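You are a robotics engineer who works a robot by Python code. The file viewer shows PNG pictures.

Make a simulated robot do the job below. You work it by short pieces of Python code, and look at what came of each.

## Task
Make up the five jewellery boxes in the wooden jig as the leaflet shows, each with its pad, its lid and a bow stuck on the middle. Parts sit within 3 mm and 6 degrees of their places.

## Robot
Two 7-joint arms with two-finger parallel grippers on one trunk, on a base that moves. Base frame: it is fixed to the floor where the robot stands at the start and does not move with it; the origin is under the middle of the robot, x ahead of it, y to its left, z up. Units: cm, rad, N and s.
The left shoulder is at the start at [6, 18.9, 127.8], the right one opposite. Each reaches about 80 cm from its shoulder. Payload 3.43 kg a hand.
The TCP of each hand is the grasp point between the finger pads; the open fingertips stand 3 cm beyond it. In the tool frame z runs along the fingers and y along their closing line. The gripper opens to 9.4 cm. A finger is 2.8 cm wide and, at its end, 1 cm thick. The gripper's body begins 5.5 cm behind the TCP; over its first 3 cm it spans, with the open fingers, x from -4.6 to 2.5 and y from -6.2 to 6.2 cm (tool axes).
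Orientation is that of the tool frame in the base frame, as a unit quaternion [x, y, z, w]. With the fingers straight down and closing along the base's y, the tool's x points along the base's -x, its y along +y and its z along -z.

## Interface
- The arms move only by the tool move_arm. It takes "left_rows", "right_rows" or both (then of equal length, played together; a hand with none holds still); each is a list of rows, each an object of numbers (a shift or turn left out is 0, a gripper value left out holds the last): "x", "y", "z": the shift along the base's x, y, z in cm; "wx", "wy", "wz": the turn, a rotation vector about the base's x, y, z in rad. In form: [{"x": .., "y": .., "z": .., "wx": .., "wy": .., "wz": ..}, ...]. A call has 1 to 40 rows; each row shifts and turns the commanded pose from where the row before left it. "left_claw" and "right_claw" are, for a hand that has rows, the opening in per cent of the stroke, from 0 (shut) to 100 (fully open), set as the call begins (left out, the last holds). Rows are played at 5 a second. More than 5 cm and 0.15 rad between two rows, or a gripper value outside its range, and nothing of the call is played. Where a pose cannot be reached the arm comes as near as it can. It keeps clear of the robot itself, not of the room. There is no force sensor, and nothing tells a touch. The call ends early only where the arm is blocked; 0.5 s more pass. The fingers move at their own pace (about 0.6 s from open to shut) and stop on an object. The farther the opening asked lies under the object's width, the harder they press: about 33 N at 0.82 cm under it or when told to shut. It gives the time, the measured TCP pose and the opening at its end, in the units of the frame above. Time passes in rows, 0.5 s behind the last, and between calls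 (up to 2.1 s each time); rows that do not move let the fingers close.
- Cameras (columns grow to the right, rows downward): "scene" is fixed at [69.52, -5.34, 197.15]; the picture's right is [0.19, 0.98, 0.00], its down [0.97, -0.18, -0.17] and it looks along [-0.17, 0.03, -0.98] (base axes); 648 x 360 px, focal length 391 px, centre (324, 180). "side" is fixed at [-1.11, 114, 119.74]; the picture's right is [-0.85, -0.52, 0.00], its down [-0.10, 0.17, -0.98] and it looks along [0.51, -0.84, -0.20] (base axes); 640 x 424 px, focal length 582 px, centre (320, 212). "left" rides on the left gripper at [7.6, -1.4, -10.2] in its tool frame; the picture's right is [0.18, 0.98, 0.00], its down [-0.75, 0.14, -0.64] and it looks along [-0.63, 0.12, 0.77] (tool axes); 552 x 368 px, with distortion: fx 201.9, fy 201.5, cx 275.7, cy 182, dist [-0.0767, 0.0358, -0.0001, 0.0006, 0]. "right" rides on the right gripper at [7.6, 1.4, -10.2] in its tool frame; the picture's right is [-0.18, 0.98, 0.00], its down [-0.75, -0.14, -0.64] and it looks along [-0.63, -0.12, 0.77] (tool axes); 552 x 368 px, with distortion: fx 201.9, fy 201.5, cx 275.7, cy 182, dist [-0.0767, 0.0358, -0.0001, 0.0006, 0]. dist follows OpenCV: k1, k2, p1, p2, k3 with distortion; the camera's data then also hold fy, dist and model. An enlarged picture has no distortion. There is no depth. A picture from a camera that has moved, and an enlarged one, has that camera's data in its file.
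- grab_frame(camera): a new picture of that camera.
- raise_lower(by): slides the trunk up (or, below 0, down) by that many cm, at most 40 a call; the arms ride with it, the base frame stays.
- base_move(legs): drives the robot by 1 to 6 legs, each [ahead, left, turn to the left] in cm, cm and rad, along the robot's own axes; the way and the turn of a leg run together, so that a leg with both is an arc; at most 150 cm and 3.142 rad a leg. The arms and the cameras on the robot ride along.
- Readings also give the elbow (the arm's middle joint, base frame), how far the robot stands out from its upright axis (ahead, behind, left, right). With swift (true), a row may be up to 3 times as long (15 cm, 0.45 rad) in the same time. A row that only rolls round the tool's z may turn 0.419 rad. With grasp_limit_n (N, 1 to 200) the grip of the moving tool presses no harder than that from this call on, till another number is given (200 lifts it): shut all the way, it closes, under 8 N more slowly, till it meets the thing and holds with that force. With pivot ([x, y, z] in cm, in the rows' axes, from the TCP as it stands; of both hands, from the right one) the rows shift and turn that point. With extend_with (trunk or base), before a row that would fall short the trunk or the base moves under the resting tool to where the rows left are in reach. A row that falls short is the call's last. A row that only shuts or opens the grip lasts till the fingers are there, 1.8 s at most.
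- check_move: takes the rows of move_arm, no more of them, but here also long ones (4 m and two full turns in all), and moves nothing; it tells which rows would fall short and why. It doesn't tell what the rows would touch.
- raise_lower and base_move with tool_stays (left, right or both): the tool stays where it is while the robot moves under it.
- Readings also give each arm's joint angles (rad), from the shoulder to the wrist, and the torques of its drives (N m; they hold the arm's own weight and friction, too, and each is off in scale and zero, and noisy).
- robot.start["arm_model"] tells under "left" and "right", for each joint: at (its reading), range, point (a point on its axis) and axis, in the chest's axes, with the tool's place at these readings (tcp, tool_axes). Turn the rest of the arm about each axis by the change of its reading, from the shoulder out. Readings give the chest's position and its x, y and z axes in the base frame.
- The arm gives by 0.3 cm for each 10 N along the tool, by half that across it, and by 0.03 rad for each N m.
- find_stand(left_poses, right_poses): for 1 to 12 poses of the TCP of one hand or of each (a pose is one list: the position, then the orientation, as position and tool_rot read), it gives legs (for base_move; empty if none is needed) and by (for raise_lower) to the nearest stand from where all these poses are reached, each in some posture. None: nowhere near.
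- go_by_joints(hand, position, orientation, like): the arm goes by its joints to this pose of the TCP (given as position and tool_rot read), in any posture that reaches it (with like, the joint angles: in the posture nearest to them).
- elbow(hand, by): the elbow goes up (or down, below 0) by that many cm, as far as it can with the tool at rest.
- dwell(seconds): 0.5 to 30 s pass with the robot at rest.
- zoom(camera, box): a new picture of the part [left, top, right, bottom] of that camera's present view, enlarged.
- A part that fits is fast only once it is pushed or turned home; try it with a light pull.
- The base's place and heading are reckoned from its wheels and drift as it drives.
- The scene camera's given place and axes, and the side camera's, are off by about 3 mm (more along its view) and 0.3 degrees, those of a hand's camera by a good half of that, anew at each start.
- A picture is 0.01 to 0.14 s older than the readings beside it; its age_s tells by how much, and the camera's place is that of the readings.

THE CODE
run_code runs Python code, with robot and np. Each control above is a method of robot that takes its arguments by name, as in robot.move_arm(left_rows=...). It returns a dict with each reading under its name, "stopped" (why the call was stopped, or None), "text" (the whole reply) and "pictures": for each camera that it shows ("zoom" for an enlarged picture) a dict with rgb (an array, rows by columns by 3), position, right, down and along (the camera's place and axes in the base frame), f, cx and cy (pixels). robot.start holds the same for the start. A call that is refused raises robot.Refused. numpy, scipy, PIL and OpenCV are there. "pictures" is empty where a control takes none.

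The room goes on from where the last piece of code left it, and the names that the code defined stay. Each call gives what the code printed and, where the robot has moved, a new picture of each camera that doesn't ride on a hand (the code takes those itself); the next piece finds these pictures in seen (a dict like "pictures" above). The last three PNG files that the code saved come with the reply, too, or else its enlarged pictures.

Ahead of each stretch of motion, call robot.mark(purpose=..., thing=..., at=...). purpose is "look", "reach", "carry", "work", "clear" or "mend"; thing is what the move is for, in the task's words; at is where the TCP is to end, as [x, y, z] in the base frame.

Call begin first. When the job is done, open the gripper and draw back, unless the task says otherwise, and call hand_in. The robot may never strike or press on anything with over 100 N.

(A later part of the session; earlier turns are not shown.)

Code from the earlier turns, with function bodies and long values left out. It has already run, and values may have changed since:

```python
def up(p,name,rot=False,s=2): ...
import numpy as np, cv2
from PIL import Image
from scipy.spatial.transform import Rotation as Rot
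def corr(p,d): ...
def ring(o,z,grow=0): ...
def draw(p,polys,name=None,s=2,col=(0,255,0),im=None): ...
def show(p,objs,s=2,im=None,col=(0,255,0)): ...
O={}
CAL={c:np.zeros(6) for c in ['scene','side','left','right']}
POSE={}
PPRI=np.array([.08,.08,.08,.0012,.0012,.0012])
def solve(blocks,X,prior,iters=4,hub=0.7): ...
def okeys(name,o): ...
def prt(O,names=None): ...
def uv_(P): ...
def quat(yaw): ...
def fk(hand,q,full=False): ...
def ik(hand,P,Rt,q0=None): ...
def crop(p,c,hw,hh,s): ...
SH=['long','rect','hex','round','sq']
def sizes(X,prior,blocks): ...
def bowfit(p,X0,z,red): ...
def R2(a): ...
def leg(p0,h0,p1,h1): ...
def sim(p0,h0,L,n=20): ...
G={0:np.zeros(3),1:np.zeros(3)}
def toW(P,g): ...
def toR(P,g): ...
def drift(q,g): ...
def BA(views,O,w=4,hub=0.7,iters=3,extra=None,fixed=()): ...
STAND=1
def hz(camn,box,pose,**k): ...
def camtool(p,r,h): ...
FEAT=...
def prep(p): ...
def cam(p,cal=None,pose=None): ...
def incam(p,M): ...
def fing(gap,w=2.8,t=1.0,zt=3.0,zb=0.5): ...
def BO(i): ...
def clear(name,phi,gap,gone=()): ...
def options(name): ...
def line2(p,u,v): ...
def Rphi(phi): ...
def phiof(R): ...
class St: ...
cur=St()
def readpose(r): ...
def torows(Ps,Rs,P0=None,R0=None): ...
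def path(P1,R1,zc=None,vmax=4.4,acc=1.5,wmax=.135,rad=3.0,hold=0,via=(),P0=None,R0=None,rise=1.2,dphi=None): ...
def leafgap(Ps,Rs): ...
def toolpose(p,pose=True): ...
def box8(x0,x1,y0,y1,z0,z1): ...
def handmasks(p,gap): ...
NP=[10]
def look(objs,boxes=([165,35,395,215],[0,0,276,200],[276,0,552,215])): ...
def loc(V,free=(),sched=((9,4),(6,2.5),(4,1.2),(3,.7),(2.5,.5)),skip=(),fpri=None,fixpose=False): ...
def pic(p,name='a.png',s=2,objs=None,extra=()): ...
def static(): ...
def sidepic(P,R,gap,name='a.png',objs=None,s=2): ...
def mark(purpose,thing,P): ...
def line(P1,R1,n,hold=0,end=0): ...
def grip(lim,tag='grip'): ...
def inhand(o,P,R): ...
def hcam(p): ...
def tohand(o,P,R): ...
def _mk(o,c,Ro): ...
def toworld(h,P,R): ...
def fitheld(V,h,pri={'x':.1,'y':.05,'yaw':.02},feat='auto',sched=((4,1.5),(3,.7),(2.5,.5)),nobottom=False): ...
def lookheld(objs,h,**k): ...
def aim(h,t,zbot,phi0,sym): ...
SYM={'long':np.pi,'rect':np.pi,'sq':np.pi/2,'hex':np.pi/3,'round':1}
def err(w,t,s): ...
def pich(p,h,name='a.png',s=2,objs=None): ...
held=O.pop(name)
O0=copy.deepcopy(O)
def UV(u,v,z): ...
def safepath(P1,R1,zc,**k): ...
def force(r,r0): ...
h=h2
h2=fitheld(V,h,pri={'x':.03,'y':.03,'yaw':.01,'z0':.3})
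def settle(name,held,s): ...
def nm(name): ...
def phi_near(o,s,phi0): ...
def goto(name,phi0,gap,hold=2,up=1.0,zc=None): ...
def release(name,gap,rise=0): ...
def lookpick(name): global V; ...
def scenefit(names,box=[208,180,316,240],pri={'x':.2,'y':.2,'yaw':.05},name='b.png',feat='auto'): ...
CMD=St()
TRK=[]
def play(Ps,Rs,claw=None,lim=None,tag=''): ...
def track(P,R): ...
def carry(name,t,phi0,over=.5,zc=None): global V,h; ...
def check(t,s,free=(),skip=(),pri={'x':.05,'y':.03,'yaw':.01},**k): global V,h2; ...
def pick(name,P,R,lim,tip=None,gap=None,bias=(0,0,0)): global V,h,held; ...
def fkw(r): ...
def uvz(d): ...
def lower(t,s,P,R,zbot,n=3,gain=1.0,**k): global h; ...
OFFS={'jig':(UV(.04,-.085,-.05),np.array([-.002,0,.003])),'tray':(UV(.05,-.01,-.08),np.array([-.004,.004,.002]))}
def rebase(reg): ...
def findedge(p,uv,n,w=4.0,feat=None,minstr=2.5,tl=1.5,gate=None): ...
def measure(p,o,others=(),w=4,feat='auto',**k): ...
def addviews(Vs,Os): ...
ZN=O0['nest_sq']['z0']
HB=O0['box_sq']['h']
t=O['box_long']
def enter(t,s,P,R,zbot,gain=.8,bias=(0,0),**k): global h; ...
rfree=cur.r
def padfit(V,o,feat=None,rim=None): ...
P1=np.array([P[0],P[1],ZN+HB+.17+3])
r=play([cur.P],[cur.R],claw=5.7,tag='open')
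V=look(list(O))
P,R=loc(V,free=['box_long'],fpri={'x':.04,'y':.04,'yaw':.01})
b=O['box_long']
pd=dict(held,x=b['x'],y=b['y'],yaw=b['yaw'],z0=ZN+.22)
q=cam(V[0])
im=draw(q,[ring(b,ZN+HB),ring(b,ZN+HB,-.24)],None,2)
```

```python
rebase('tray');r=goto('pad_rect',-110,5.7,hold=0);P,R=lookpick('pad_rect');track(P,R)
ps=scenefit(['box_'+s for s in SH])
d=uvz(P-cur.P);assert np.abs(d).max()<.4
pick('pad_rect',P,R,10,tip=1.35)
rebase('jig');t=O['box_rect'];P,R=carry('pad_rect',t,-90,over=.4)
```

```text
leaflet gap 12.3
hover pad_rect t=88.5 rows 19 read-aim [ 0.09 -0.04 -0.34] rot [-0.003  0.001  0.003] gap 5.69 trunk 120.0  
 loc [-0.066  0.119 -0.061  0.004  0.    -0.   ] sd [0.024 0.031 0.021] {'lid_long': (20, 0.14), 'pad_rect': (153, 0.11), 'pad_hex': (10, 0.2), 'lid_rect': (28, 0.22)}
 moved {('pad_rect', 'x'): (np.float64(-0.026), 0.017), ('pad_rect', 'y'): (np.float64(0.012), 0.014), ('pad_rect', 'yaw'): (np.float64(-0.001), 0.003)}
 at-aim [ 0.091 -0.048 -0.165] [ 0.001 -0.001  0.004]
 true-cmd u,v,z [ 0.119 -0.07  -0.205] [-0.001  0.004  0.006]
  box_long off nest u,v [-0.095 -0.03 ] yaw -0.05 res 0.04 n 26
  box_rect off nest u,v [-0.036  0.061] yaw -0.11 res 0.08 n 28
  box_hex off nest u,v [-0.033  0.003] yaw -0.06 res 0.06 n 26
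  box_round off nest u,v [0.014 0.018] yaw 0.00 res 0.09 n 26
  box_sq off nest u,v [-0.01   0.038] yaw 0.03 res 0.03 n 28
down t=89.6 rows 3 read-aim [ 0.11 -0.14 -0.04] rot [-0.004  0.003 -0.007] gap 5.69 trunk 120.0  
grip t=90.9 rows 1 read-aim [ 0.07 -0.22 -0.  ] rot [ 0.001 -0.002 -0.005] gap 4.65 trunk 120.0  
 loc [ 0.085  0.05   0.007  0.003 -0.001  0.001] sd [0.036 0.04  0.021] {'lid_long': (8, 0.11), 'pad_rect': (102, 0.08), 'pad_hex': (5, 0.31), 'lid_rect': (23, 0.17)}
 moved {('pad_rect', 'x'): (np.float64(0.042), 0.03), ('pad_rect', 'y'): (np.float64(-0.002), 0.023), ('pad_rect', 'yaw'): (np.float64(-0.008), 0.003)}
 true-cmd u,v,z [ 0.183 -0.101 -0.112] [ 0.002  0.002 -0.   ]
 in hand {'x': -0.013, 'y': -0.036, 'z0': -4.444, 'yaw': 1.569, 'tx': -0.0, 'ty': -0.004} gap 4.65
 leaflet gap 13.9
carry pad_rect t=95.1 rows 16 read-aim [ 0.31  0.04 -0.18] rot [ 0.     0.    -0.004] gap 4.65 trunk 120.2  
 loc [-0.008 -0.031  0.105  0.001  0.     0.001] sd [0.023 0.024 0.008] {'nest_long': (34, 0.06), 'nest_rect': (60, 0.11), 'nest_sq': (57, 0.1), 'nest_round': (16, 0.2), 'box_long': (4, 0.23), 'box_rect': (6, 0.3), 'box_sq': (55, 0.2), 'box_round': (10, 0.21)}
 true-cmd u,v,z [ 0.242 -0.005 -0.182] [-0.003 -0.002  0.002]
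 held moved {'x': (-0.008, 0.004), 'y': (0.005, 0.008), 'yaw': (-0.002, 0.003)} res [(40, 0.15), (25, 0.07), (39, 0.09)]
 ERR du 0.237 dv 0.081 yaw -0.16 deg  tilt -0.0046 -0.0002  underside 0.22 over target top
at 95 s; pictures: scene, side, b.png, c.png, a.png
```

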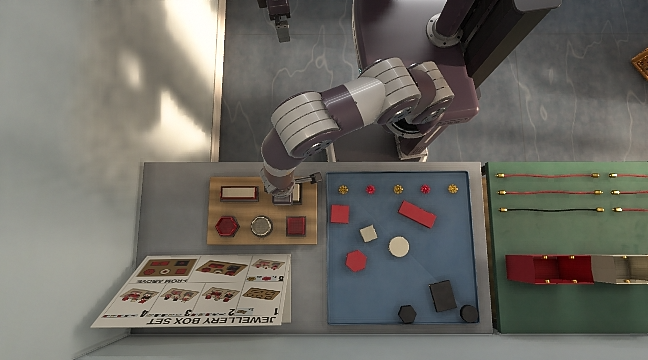

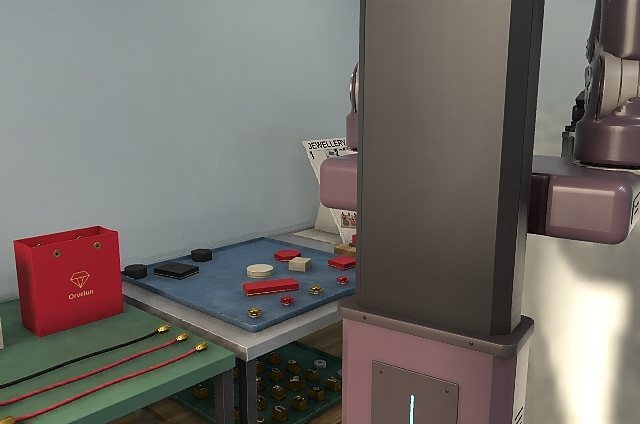

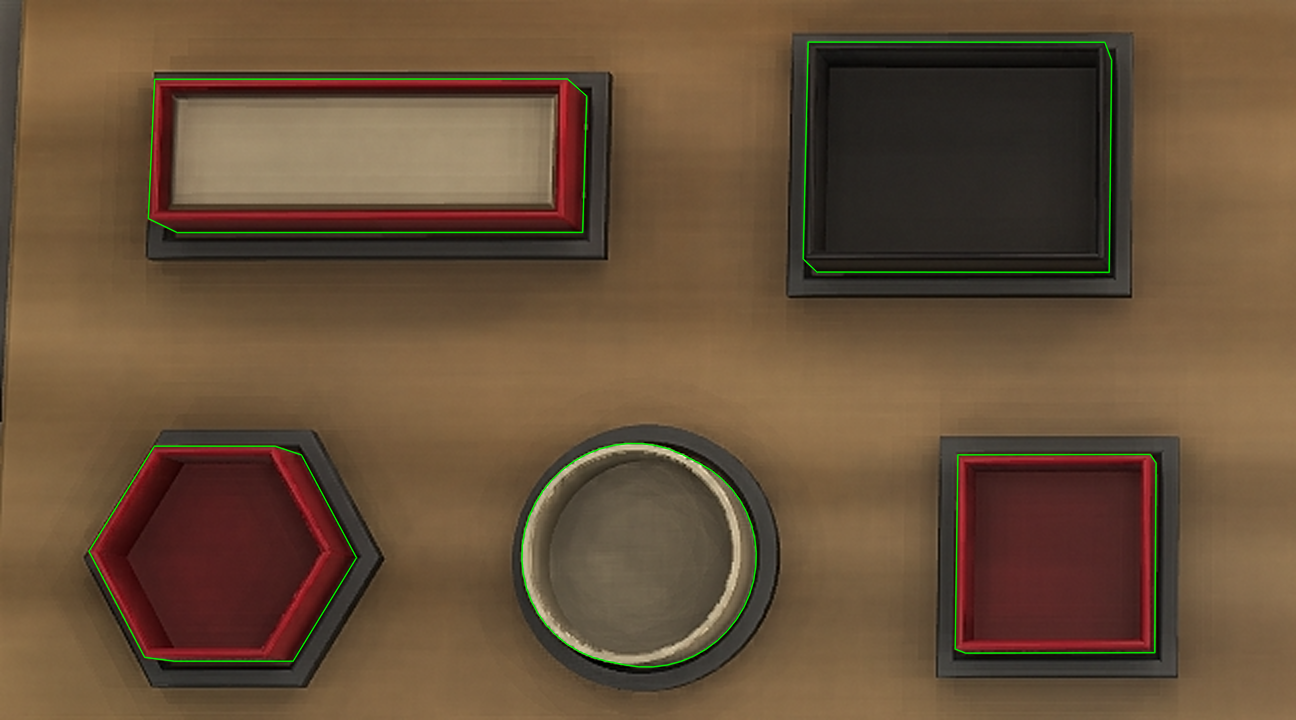

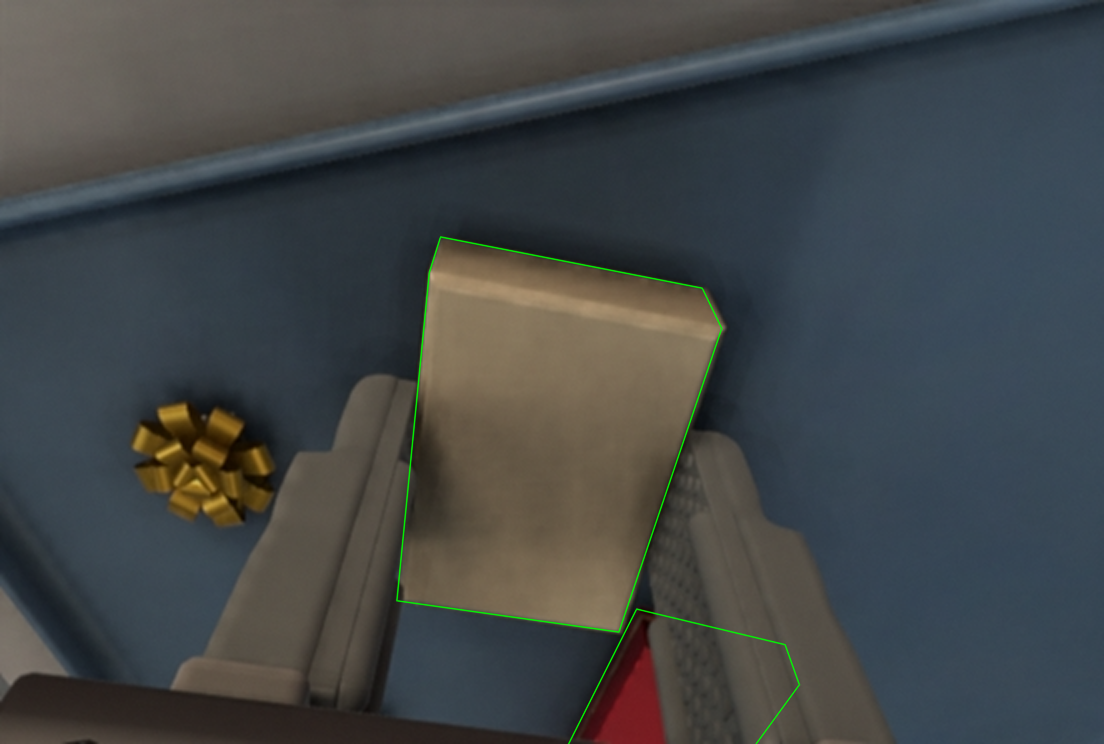

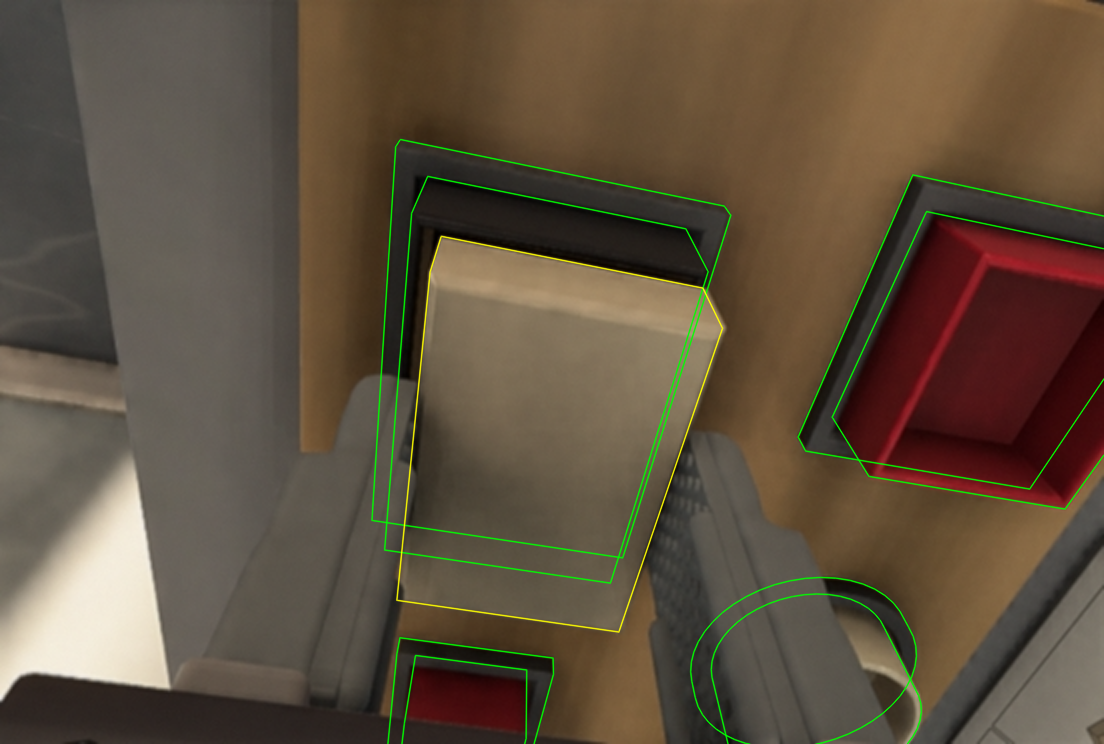

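```python
def shift(t,s,P,R,over=.2,gain=.9,**k):
    global h
    h=h2;cur.P,cur.R=P,R;w=toworld(h,P,R)
    a=0 if s=='round' else (w['yaw']-t['yaw']+SYM[s]/2)%SYM[s]-SYM[s]/2
    d=np.array([gain*(t['x']-w['x']),gain*(t['y']-w['y']),min(0,t['z0']+t['h']+over-w['z0'])]);R1=Rot.from_euler('z',-a*.7)*R
    play([P+d*.6,P+d],[R1]*2,tag='shift')
    return check(t,s,**k)
print(cur.r['left_joint angles'])
P,R=shift(t,'rect',P,R);print(cur.r['left_joint angles'])
```

```text
[0.326, 0.703, 0.417, 1.829, -0.002, 0.188, -0.478]
shift t=95.8 rows 2 read-aim [-0.05  0.04 -0.07] rot [ 0.001  0.001 -0.002] gap 4.65 trunk 120.2  
 loc [-0.082  0.024  0.052 -0.001 -0.001 -0.002] sd [0.023 0.024 0.008] {'nest_long': (34, 0.07), 'nest_rect': (59, 0.11), 'nest_sq': (56, 0.1), 'nest_round': (18, 0.11), 'box_long': (8, 0.21), 'box_rect': (5, 1.07), 'box_sq': (53, 0.2), 'box_round': (10, 0.24)}
 true-cmd u,v,z [ 0.199 -0.041 -0.164] [-0.002 -0.002  0.001]
 held moved {'x': (-0.0, 0.004), 'y': (-0.003, 0.009), 'yaw': (0.0, 0.003)} res [(40, 0.13), (25, 0.09), (39, 0.08)]
 ERR du -0.024 dv -0.025 yaw -0.09 deg  tilt -0.0040 0.0001  underside 0.22 over target top
[0.318, 0.703, 0.419, 1.829, -0.005, 0.188, -0.466]
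at 96 s; pictures: scene, side, a.png
```

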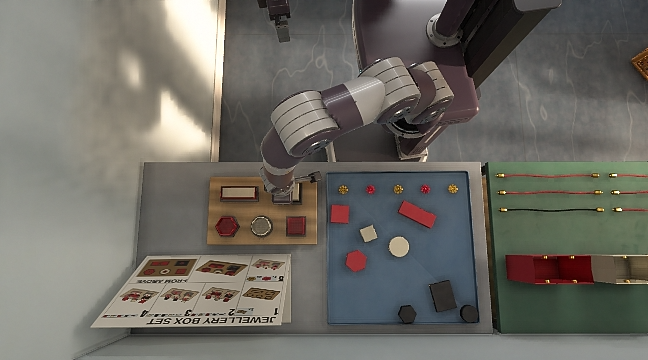

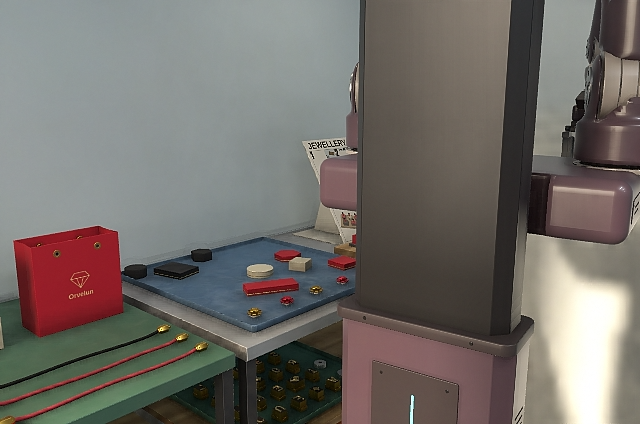

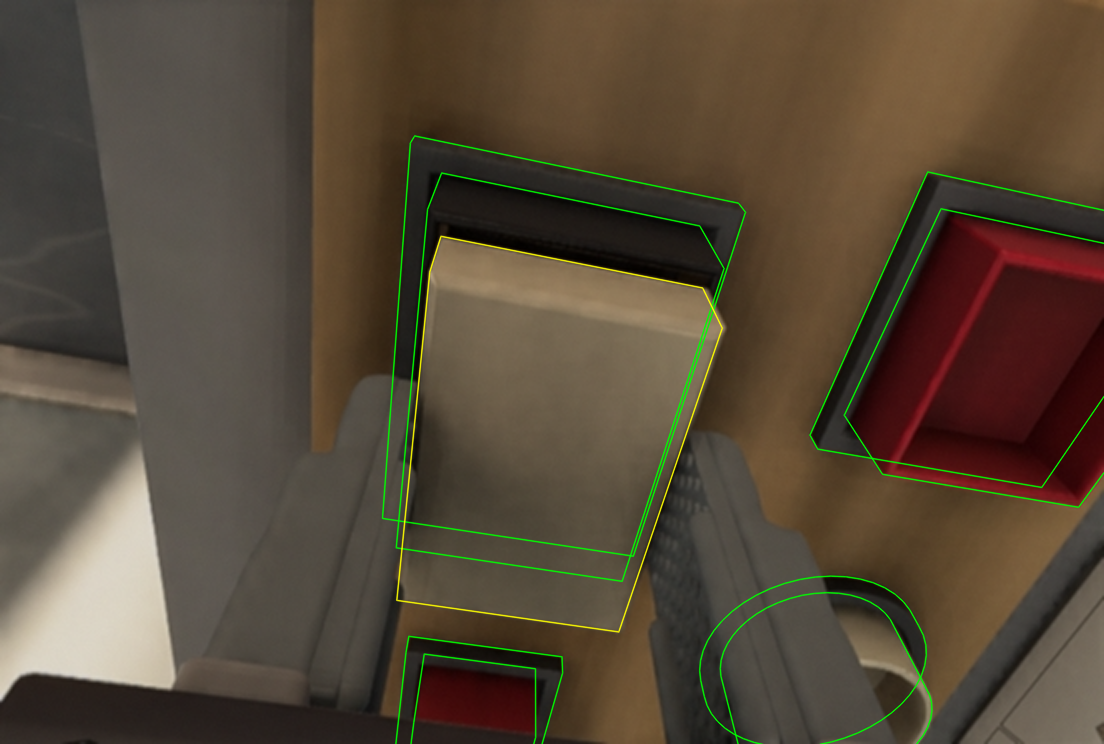

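```python
def padin(name,P,R,gap,n=3):
    global V
    s=name.split('_')[1];cur.P,cur.R=P,R;r0=cur.r
    P1=np.array([P[0],P[1],ZN+HB+.17+3]);r=play(*line(P1,R,n),tag='deeper');F=force(r,r0)
    if F[2]<-4.5: print('RESISTS');return None
    mark('clear',nm(name),P1)
    r=play([cur.P],[cur.R],claw=gap,tag='open')
    V=look(list(O));P,R=loc(V,free=['box_'+s],fpri={'x':.04,'y':.04,'yaw':.01});track(P,R)
    b=O['box_'+s];pd=dict(held,x=b['x'],y=b['y'],yaw=b['yaw'],z0=ZN+.22)
    q=cam(V[0]);rgb=q['rgb'];g=(255*(rgb/255.)**.7).astype(np.uint8);q=dict(q,rgb=g)
    im=draw(q,[ring(b,ZN+HB),ring(b,ZN+HB,-.24)],None,2);draw(q,[ring(pd,pd['z0']+pd['h'],-.12)],None,2,(255,255,0),im)
    raw=cv2.resize(g,None,fx=2,fy=2,interpolation=cv2.INTER_CUBIC)
    Image.fromarray(np.hstack([im[:,280:840],raw[:,280:840]])).save('a.png');return P,R
def rebase(reg):
    d=np.mean([k[4]-k[2] for k in TRK[-3:] if k[0] not in('lower','press')],0);w=np.mean([(k[5]*k[3].inv()).as_rotvec() for k in TRK[-6:]],0)
    cur.P=CMD.P+d;cur.R=Rot.from_rotvec(w)*CMD.R
P,R=padin('pad_rect',P,R,5.6)
```

```text
deeper t=96.6 rows 3 read-aim [ 0.   -0.06  0.13] rot [ 0.     0.001 -0.003] gap 4.65 trunk 120.2  
 dtau [-0.18 -0.68  0.5   0.42  0.08 -0.12 -0.05] push u,v,z [-1.1  1.   2.4]
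open t=97.4 rows 1 read-aim [-0.02 -0.08  0.09] rot [ 0.     0.001 -0.003] gap 5.53 trunk 120.2  
 loc [ 0.036 -0.076  0.077  0.     0.001 -0.001] sd [0.022 0.023 0.008] {'nest_long': (21, 0.06), 'nest_rect': (56, 0.11), 'nest_sq': (55, 0.08), 'nest_round': (12, 0.18), 'box_rect': (92, 0.18), 'box_sq': (55, 0.26)}
 moved {('box_rect', 'x'): (np.float64(0.005), 0.007), ('box_rect', 'y'): (np.float64(0.021), 0.009), ('box_rect', 'yaw'): (np.float64(0.006), 0.002)}
 true-cmd u,v,z [ 0.131  0.009 -0.113] [-0.001 -0.001  0.001]
at 97 s; pictures: scene, side, a.png
```

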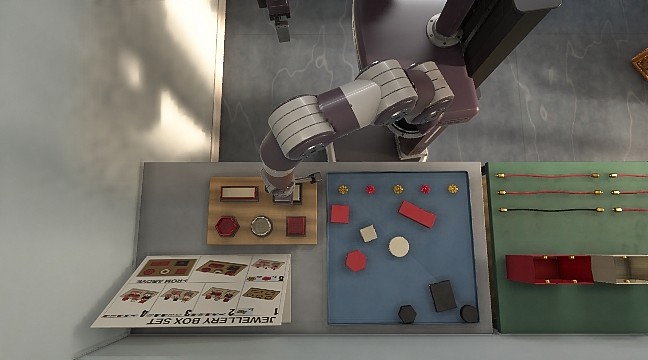

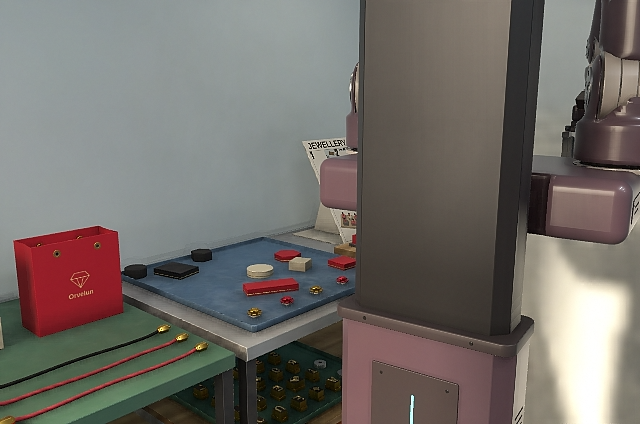

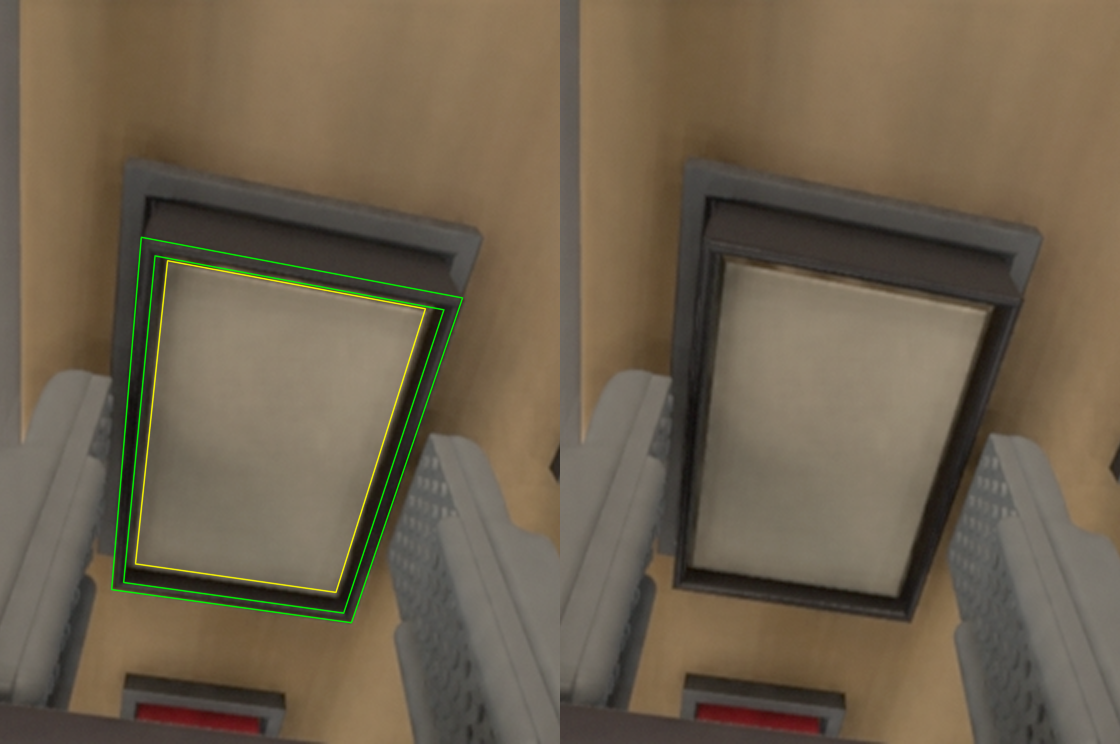

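```python
rebase('tray');r=goto('pad_hex',-24,None,hold=0);P,R=lookpick('pad_hex');track(P,R)
ps=scenefit(['box_'+s for s in SH]);print(r['left_joint torques'])
ps=sidepic(P,R,r['left_finger_gap'],'c.png',[O['pad_hex']])
```

```text
leaflet gap 4.8
hover pad_hex t=100.8 rows 15 read-aim [ 0.01 -0.09 -0.15] rot [-0.003  0.003 -0.001] gap 5.53 trunk 120.0  
 loc [ 0.164 -0.098  0.08   0.001 -0.005 -0.004] sd [0.019 0.023 0.016] {'pad_hex': (99, 0.13), 'lid_rect': (46, 0.2), 'lid_hex': (9, 0.08), 'pad_round': (29, 0.26)}
 moved {('pad_hex', 'x'): (np.float64(0.036), 0.008), ('pad_hex', 'y'): (np.float64(0.047), 0.009), ('pad_hex', 'yaw'): (np.float64(-0.0), 0.005)}
 at-aim [-0.049  0.022 -0.033] [-0.01   0.007 -0.001]
 true-cmd u,v,z [ 0.138  0.001 -0.186] [-0.01   0.007  0.001]
  box_long off nest u,v [-0.095 -0.027] yaw -0.06 res 0.04 n 26
  box_rect off nest u,v [-0.038  0.06 ] yaw -0.09 res 0.06 n 28
  box_hex off nest u,v [-0.033  0.006] yaw -0.05 res 0.07 n 26
  box_round off nest u,v [0.012 0.019] yaw 0.00 res 0.11 n 26
  box_sq off nest u,v [-0.01  0.04] yaw 0.03 res 0.03 n 28
[-1.13, -15.1, -7.66, -2.68, -0.08, -0.2, 0.27]
at 101 s; pictures: scene, side, a.png, b.png, c.png
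```

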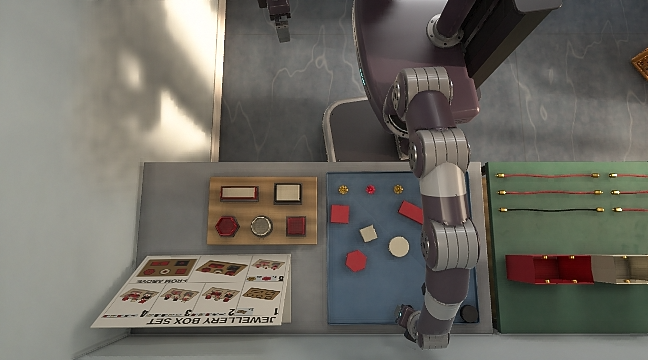

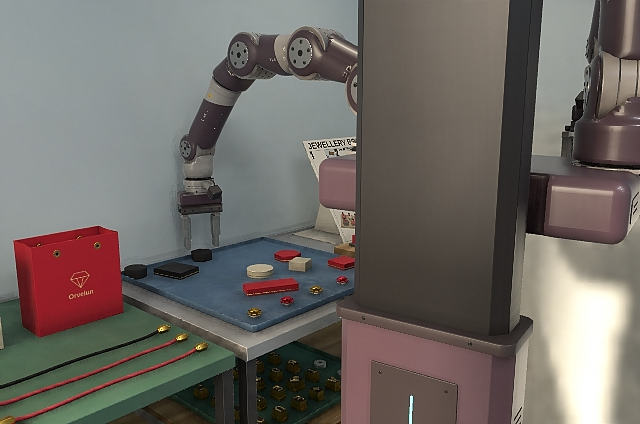

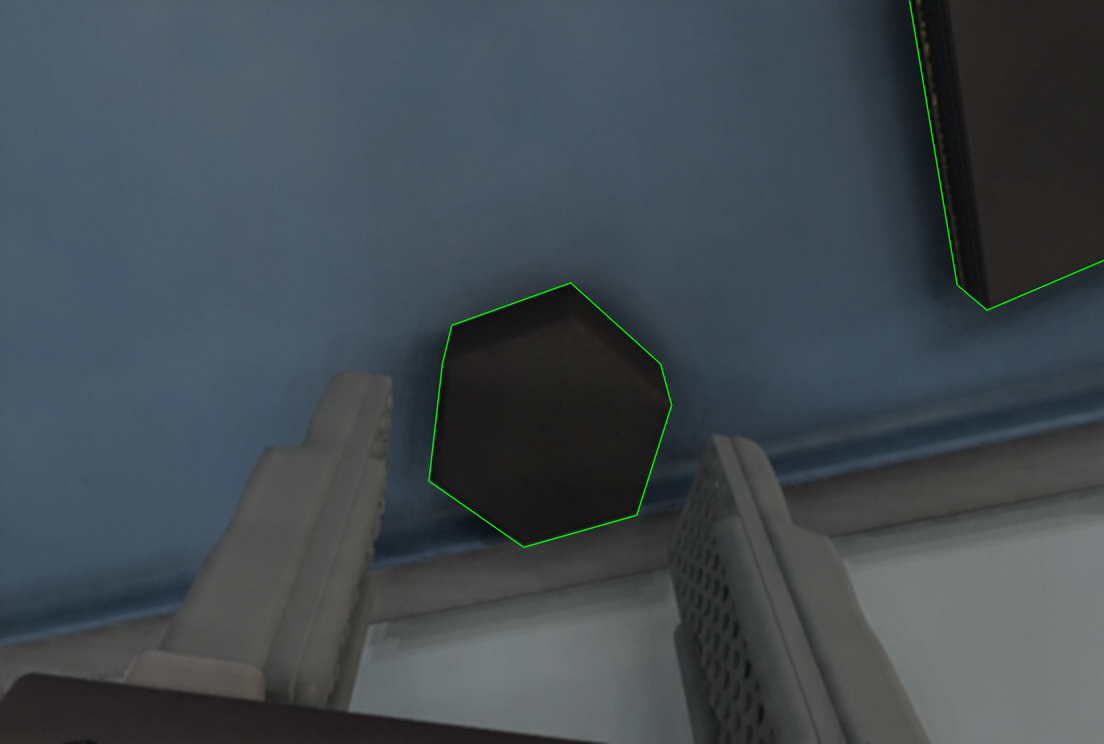

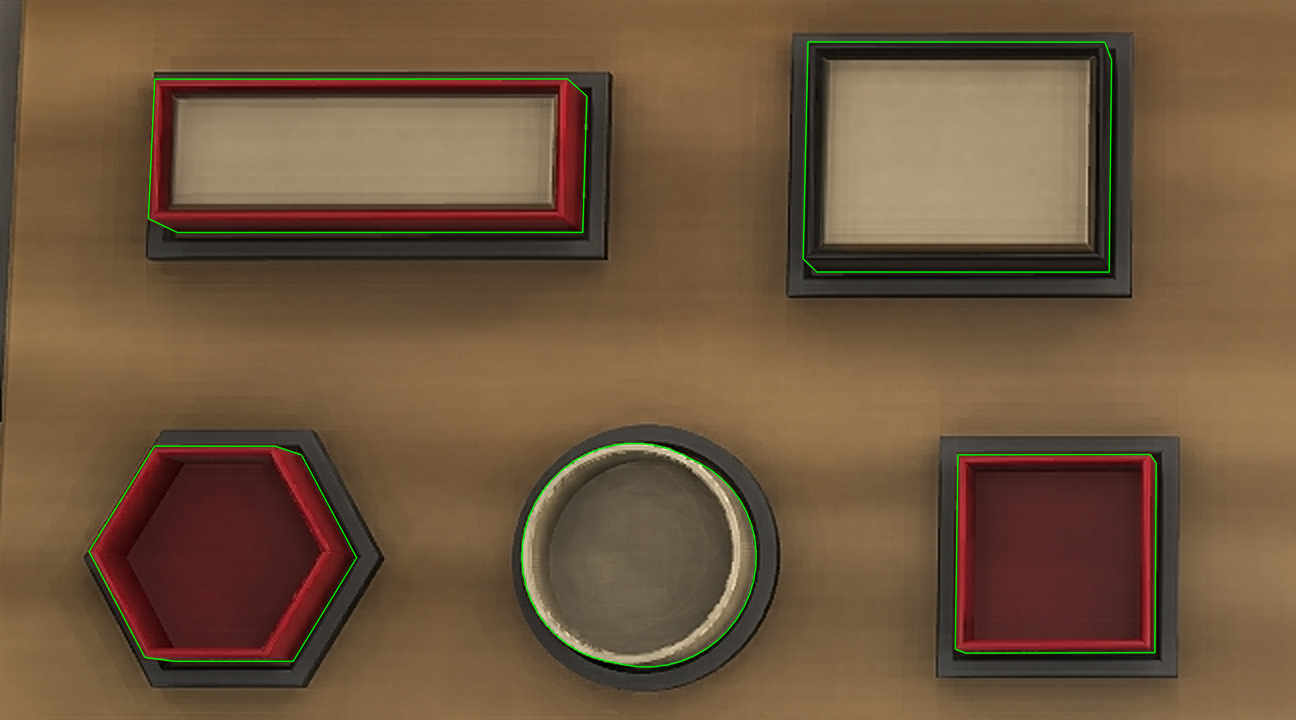

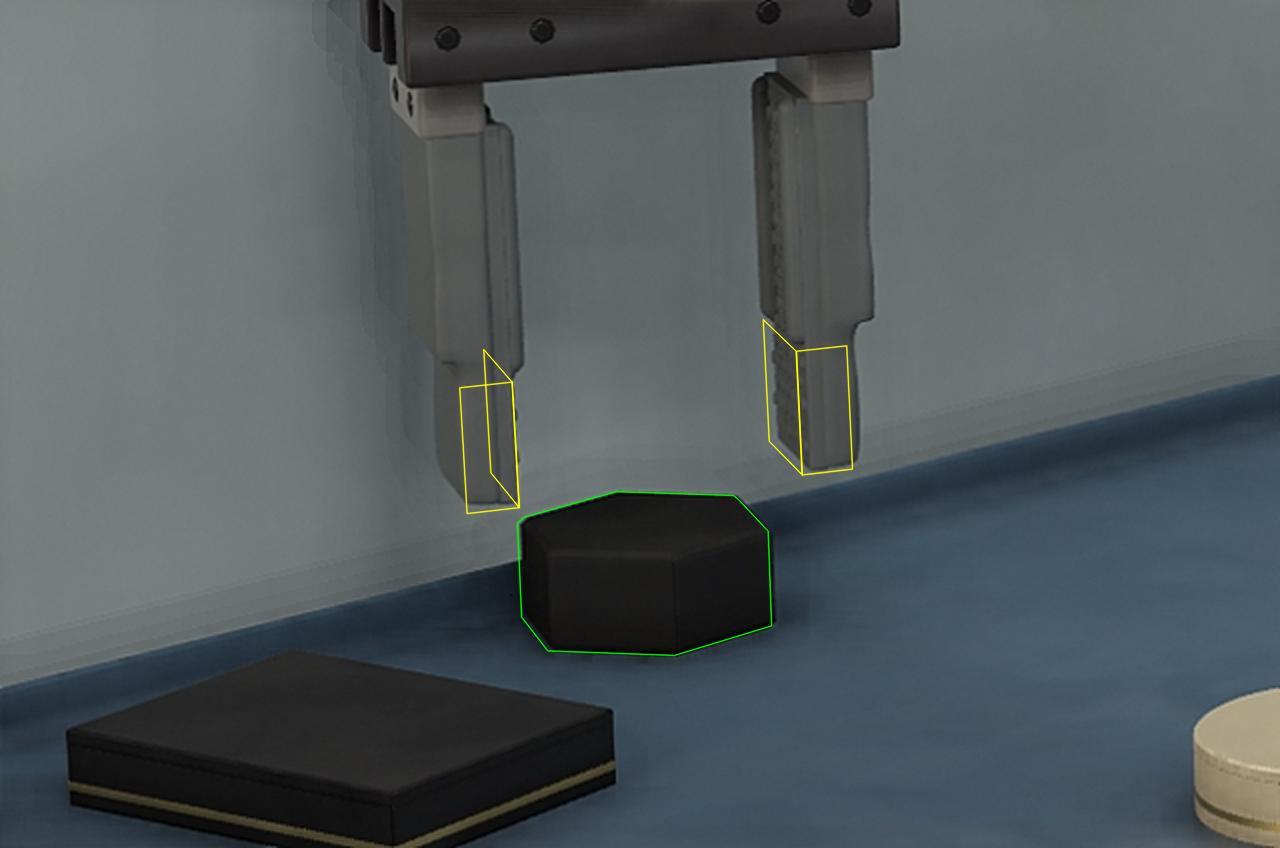

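```python
PPRI[3:]=.001
for k in ('x','y','yaw'): O['pad_hex'][k]=O0['pad_hex'][k]
POSE[V[0]['pose']]*=0;P,R=loc(V);TRK.pop();track(P,R)
rebase('tray');R=cur.R
pick('pad_hex',P,R,10,tip=1.3)
ps=sidepic(cur.P,cur.R,cur.r['left_finger_gap'],'b.png',[held])
rebase('jig');t=O['box_hex'];P,R=carry('pad_hex',t,-30,over=.45)
```

```text
loc [ 0.016 -0.096  0.031  0.     0.    -0.001] sd [0.011 0.014 0.01 ] {'pad_hex': (99, 0.26), 'lid_rect': (49, 0.32), 'lid_hex': (10, 0.09), 'pad_round': (30, 1.29)}
 true-cmd u,v,z [ 0.094 -0.07  -0.144] [-0.005  0.004  0.002]
down t=102.4 rows 3 read-aim [ 0.02 -0.1  -0.15] rot [-0.003  0.003 -0.001] gap 5.53 trunk 120.0  
grip t=103.7 rows 1 read-aim [-0.02 -0.07 -0.11] rot [-0.001 -0.004 -0.003] gap 4.38 trunk 120.0  
 loc [ 0.028 -0.164  0.169 -0.    -0.001 -0.001] sd [0.016 0.017 0.025] {'pad_hex': (63, 0.11), 'lid_rect': (41, 0.13), 'pad_round': (20, 0.48)}
 moved {('pad_hex', 'x'): (np.float64(0.036), 0.015), ('pad_hex', 'y'): (np.float64(0.049), 0.015), ('pad_hex', 'yaw'): (np.float64(0.001), 0.005)}
 true-cmd u,v,z [ 0.13  -0.003 -0.353] [-0.004 -0.004  0.003]
 in hand {'x': -0.02, 'y': -0.017, 'z0': -4.091, 'yaw': 0.524, 'tx': -0.001, 'ty': 0.005} gap 4.38
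 leaflet gap 3.6
carry pad_hex t=108.3 rows 19 read-aim [ 0.   -0.14 -0.01] rot [0.003 0.003 0.001] gap 4.35 trunk 120.1  
 loc [-0.129  0.034  0.007  0.     0.001  0.   ] sd [0.013 0.015 0.011] {'nest_long': (20, 0.06), 'nest_hex': (75, 0.09), 'nest_round': (53, 0.11), 'box_hex': (15, 0.19), 'box_round': (50, 0.21), 'box_long': (7, 0.17), 'nest_sq': (19, 0.18), 'box_sq': (12, 0.23)}
 true-cmd u,v,z [ 0.04  -0.115 -0.103] [0.002 0.001 0.005]
 held moved {'x': (-0.13, 0.005), 'y': (-0.023, 0.008), 'yaw': (0.005, 0.006)} res [(19, 0.07), (15, 0.07), (17, 0.06)]
 ERR du -0.207 dv -0.039 yaw 0.54 deg  tilt 0.0065 0.0050  underside 0.55 over target top
at 108 s; pictures: scene, side, c.png, b.png, a.png
```

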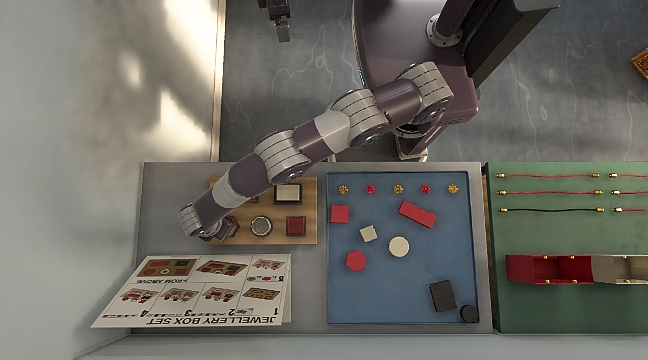

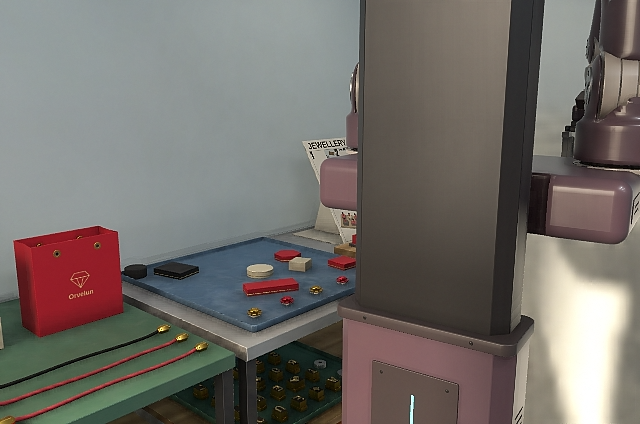

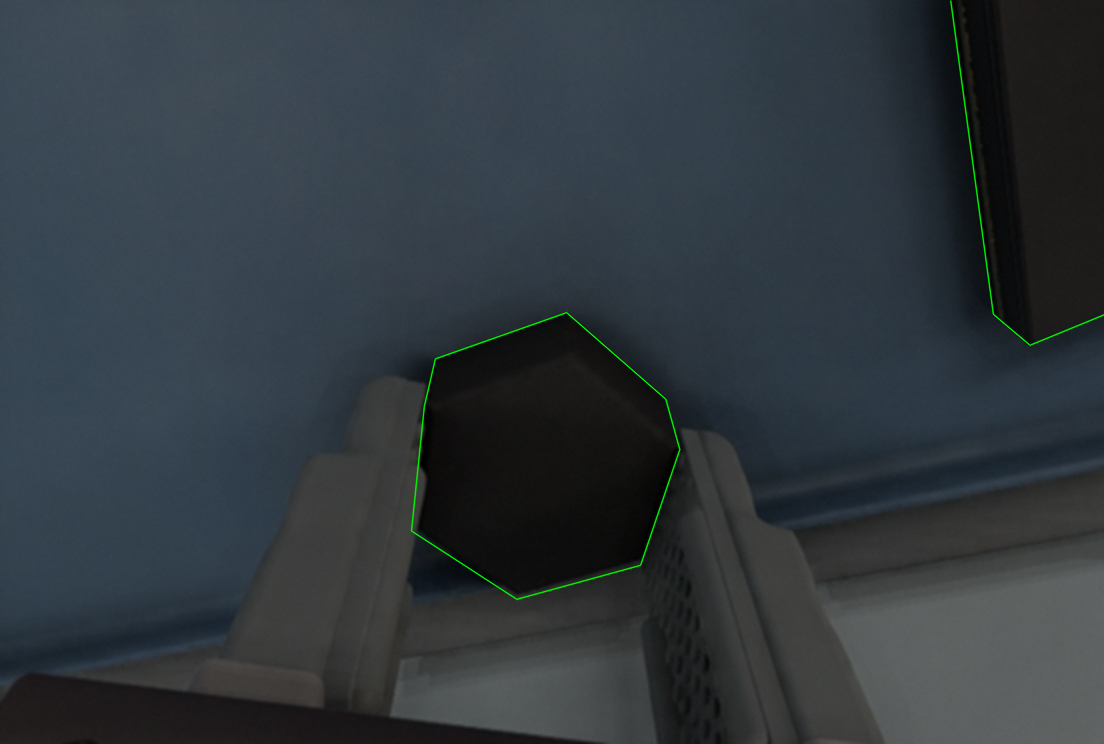

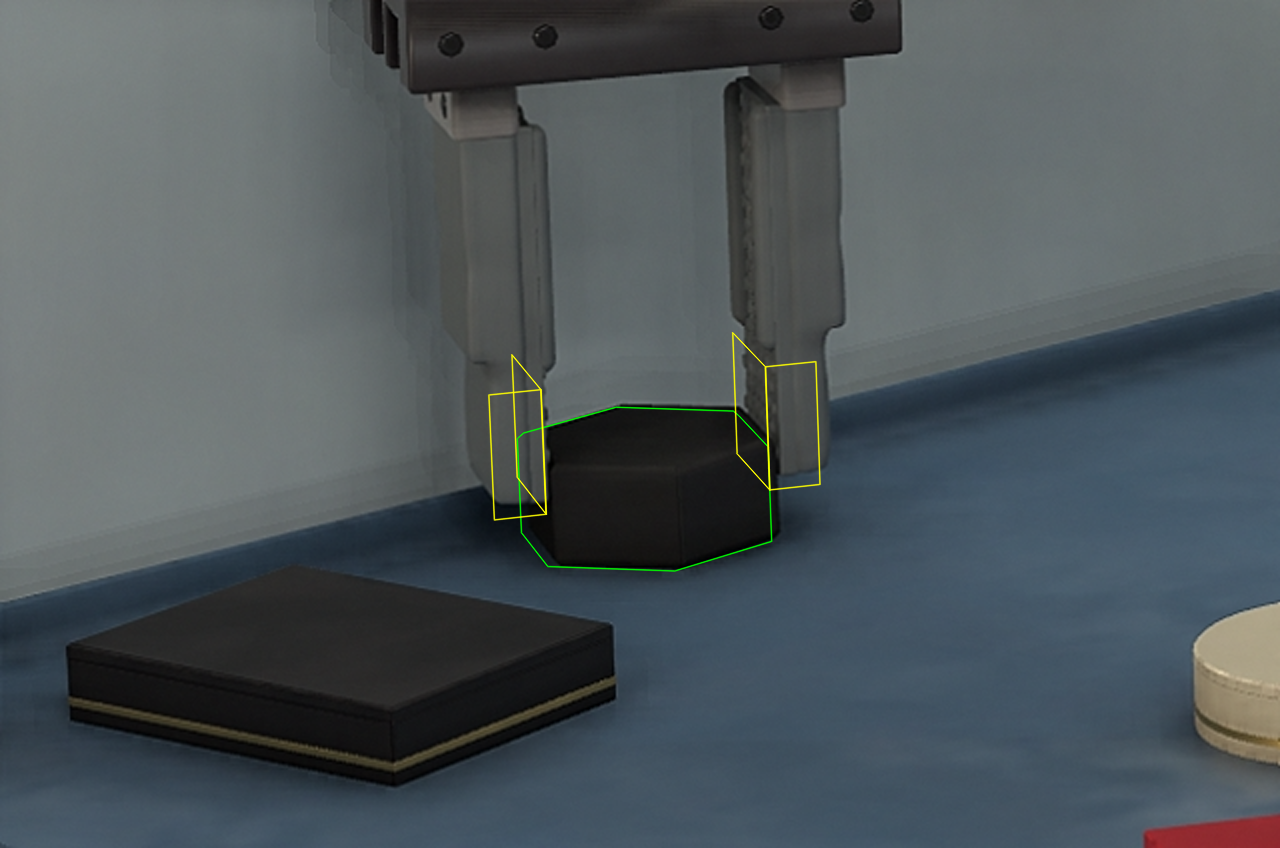

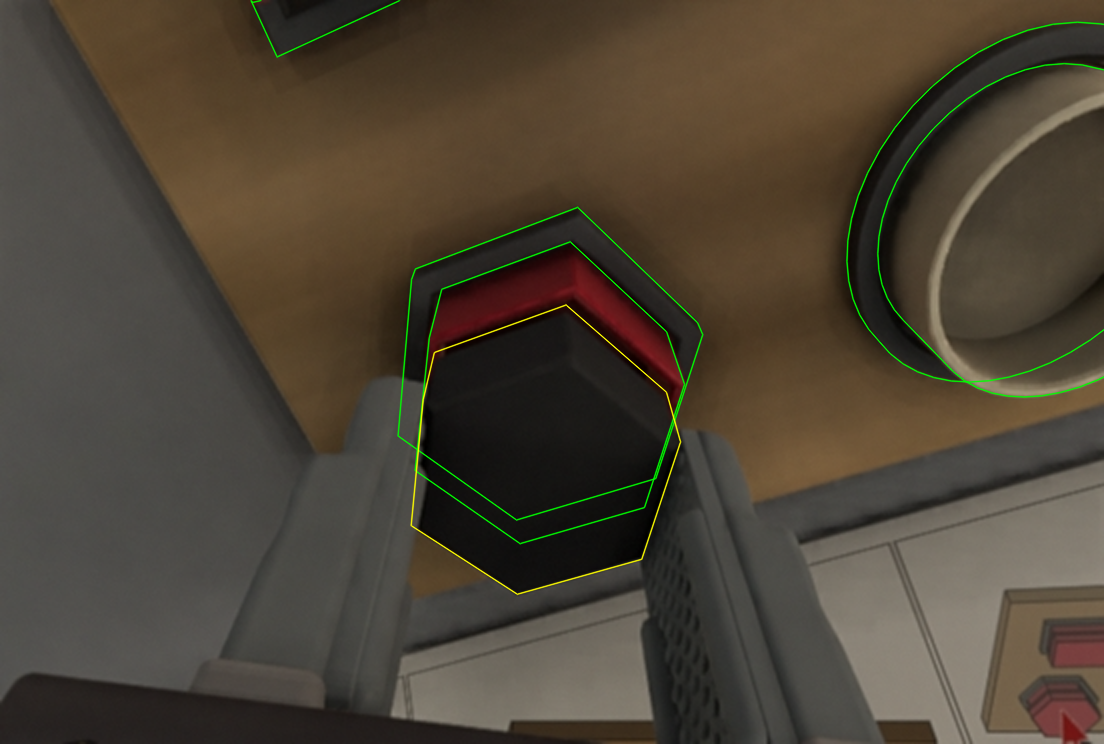

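```python
h=dict(h,z0=-4.33,x=-.03,tx=0,ty=0)
FEAT[('black','any')]=[[-.6,-.55,-.55],[-1,0,0]]
h2=fitheld(V,h,{'x':.1,'y':.04,'yaw':.01,'z0':.2});print({k:round(float(h2[k]),3) for k in ('x','y','z0','yaw')})
h2=fitheld(V,h,{'x':.1,'y':.04,'yaw':.01});w=toworld(h2,P,R);err(w,t,'hex');pich(V[0],h2)
def rlook(c,objs,extra=(),name='b.png',half=46,gam=.7):
    global RV
    p0=robot.grab_frame(camera='right')['pictures']['right']
    NP[0]+=1;pk='p%d'%NP[0];POSE[pk]=np.zeros(6)
    RV=[hz('right',[432,40,552,175],pk,objs=[n for n in O if O[n]['bg']=='wood' and n not in objs])]
    loc(RV,sched=((6,2.5),(4,1.2),(3,.7),(2.5,.5)))
    q=drift(corr(p0,CAL['right']+POSE[pk]),G[STAND]);X_=np.asarray(c)-q['position']
    xn=np.array([[X_@q['right'],X_@q['down'],X_@q['along']]])
    uv=cv2.projectPoints(xn,np.zeros(3),np.zeros(3),np.array([[201.9,0,275.7],[0,201.5,182],[0,0,1]]),np.array(p0['dist'],float))[0][0,0]
    x0=int(min(uv[0]-half*.75,552-half*1.5));y0=int(uv[1]-half/2)
    p=hz('right',[x0,y0,int(x0+half*1.5),int(y0+half)],pk,objs=objs);q=cam(p);q['rgb']=(255*(q['rgb']/255.)**gam).astype(np.uint8)
    im=show(q,[O[n] for n in objs],2);show(q,extra,2,im,(255,255,0));Image.fromarray(im).save(name);return p
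pr=rlook([t['x'],t['y'],ZN+3],['box_hex'],[w])
```

```text
held moved {'x': (-0.315, 0.014), 'y': (-0.051, 0.008), 'yaw': (0.003, 0.006), 'z0': (0.477, 0.021)} res [(28, 0.12), (22, 0.1), (23, 0.14)]
{'x': -0.345, 'y': -0.067, 'z0': -3.853, 'yaw': 0.527}
 held moved {'x': (0.067, 0.005), 'y': (-0.001, 0.008), 'yaw': (0.007, 0.005)} res [(19, 0.07), (13, 0.04), (14, 0.04)]
 ERR du -0.034 dv -0.112 yaw 0.65 deg  tilt 0.0037 0.0009  underside 0.31 over target top
 loc [-0.114  0.034  0.112  0.002  0.     0.001] sd [0.042 0.049 0.049] {'nest_long': (26, 0.07), 'nest_rect': (19, 0.08), 'nest_hex': (23, 0.09), 'nest_round': (19, 0.12), 'box_long': (21, 0.48), 'box_rect': (16, 0.21), 'box_round': (3, 0.7)}
at 108 s; pictures: a.png, b.png
```

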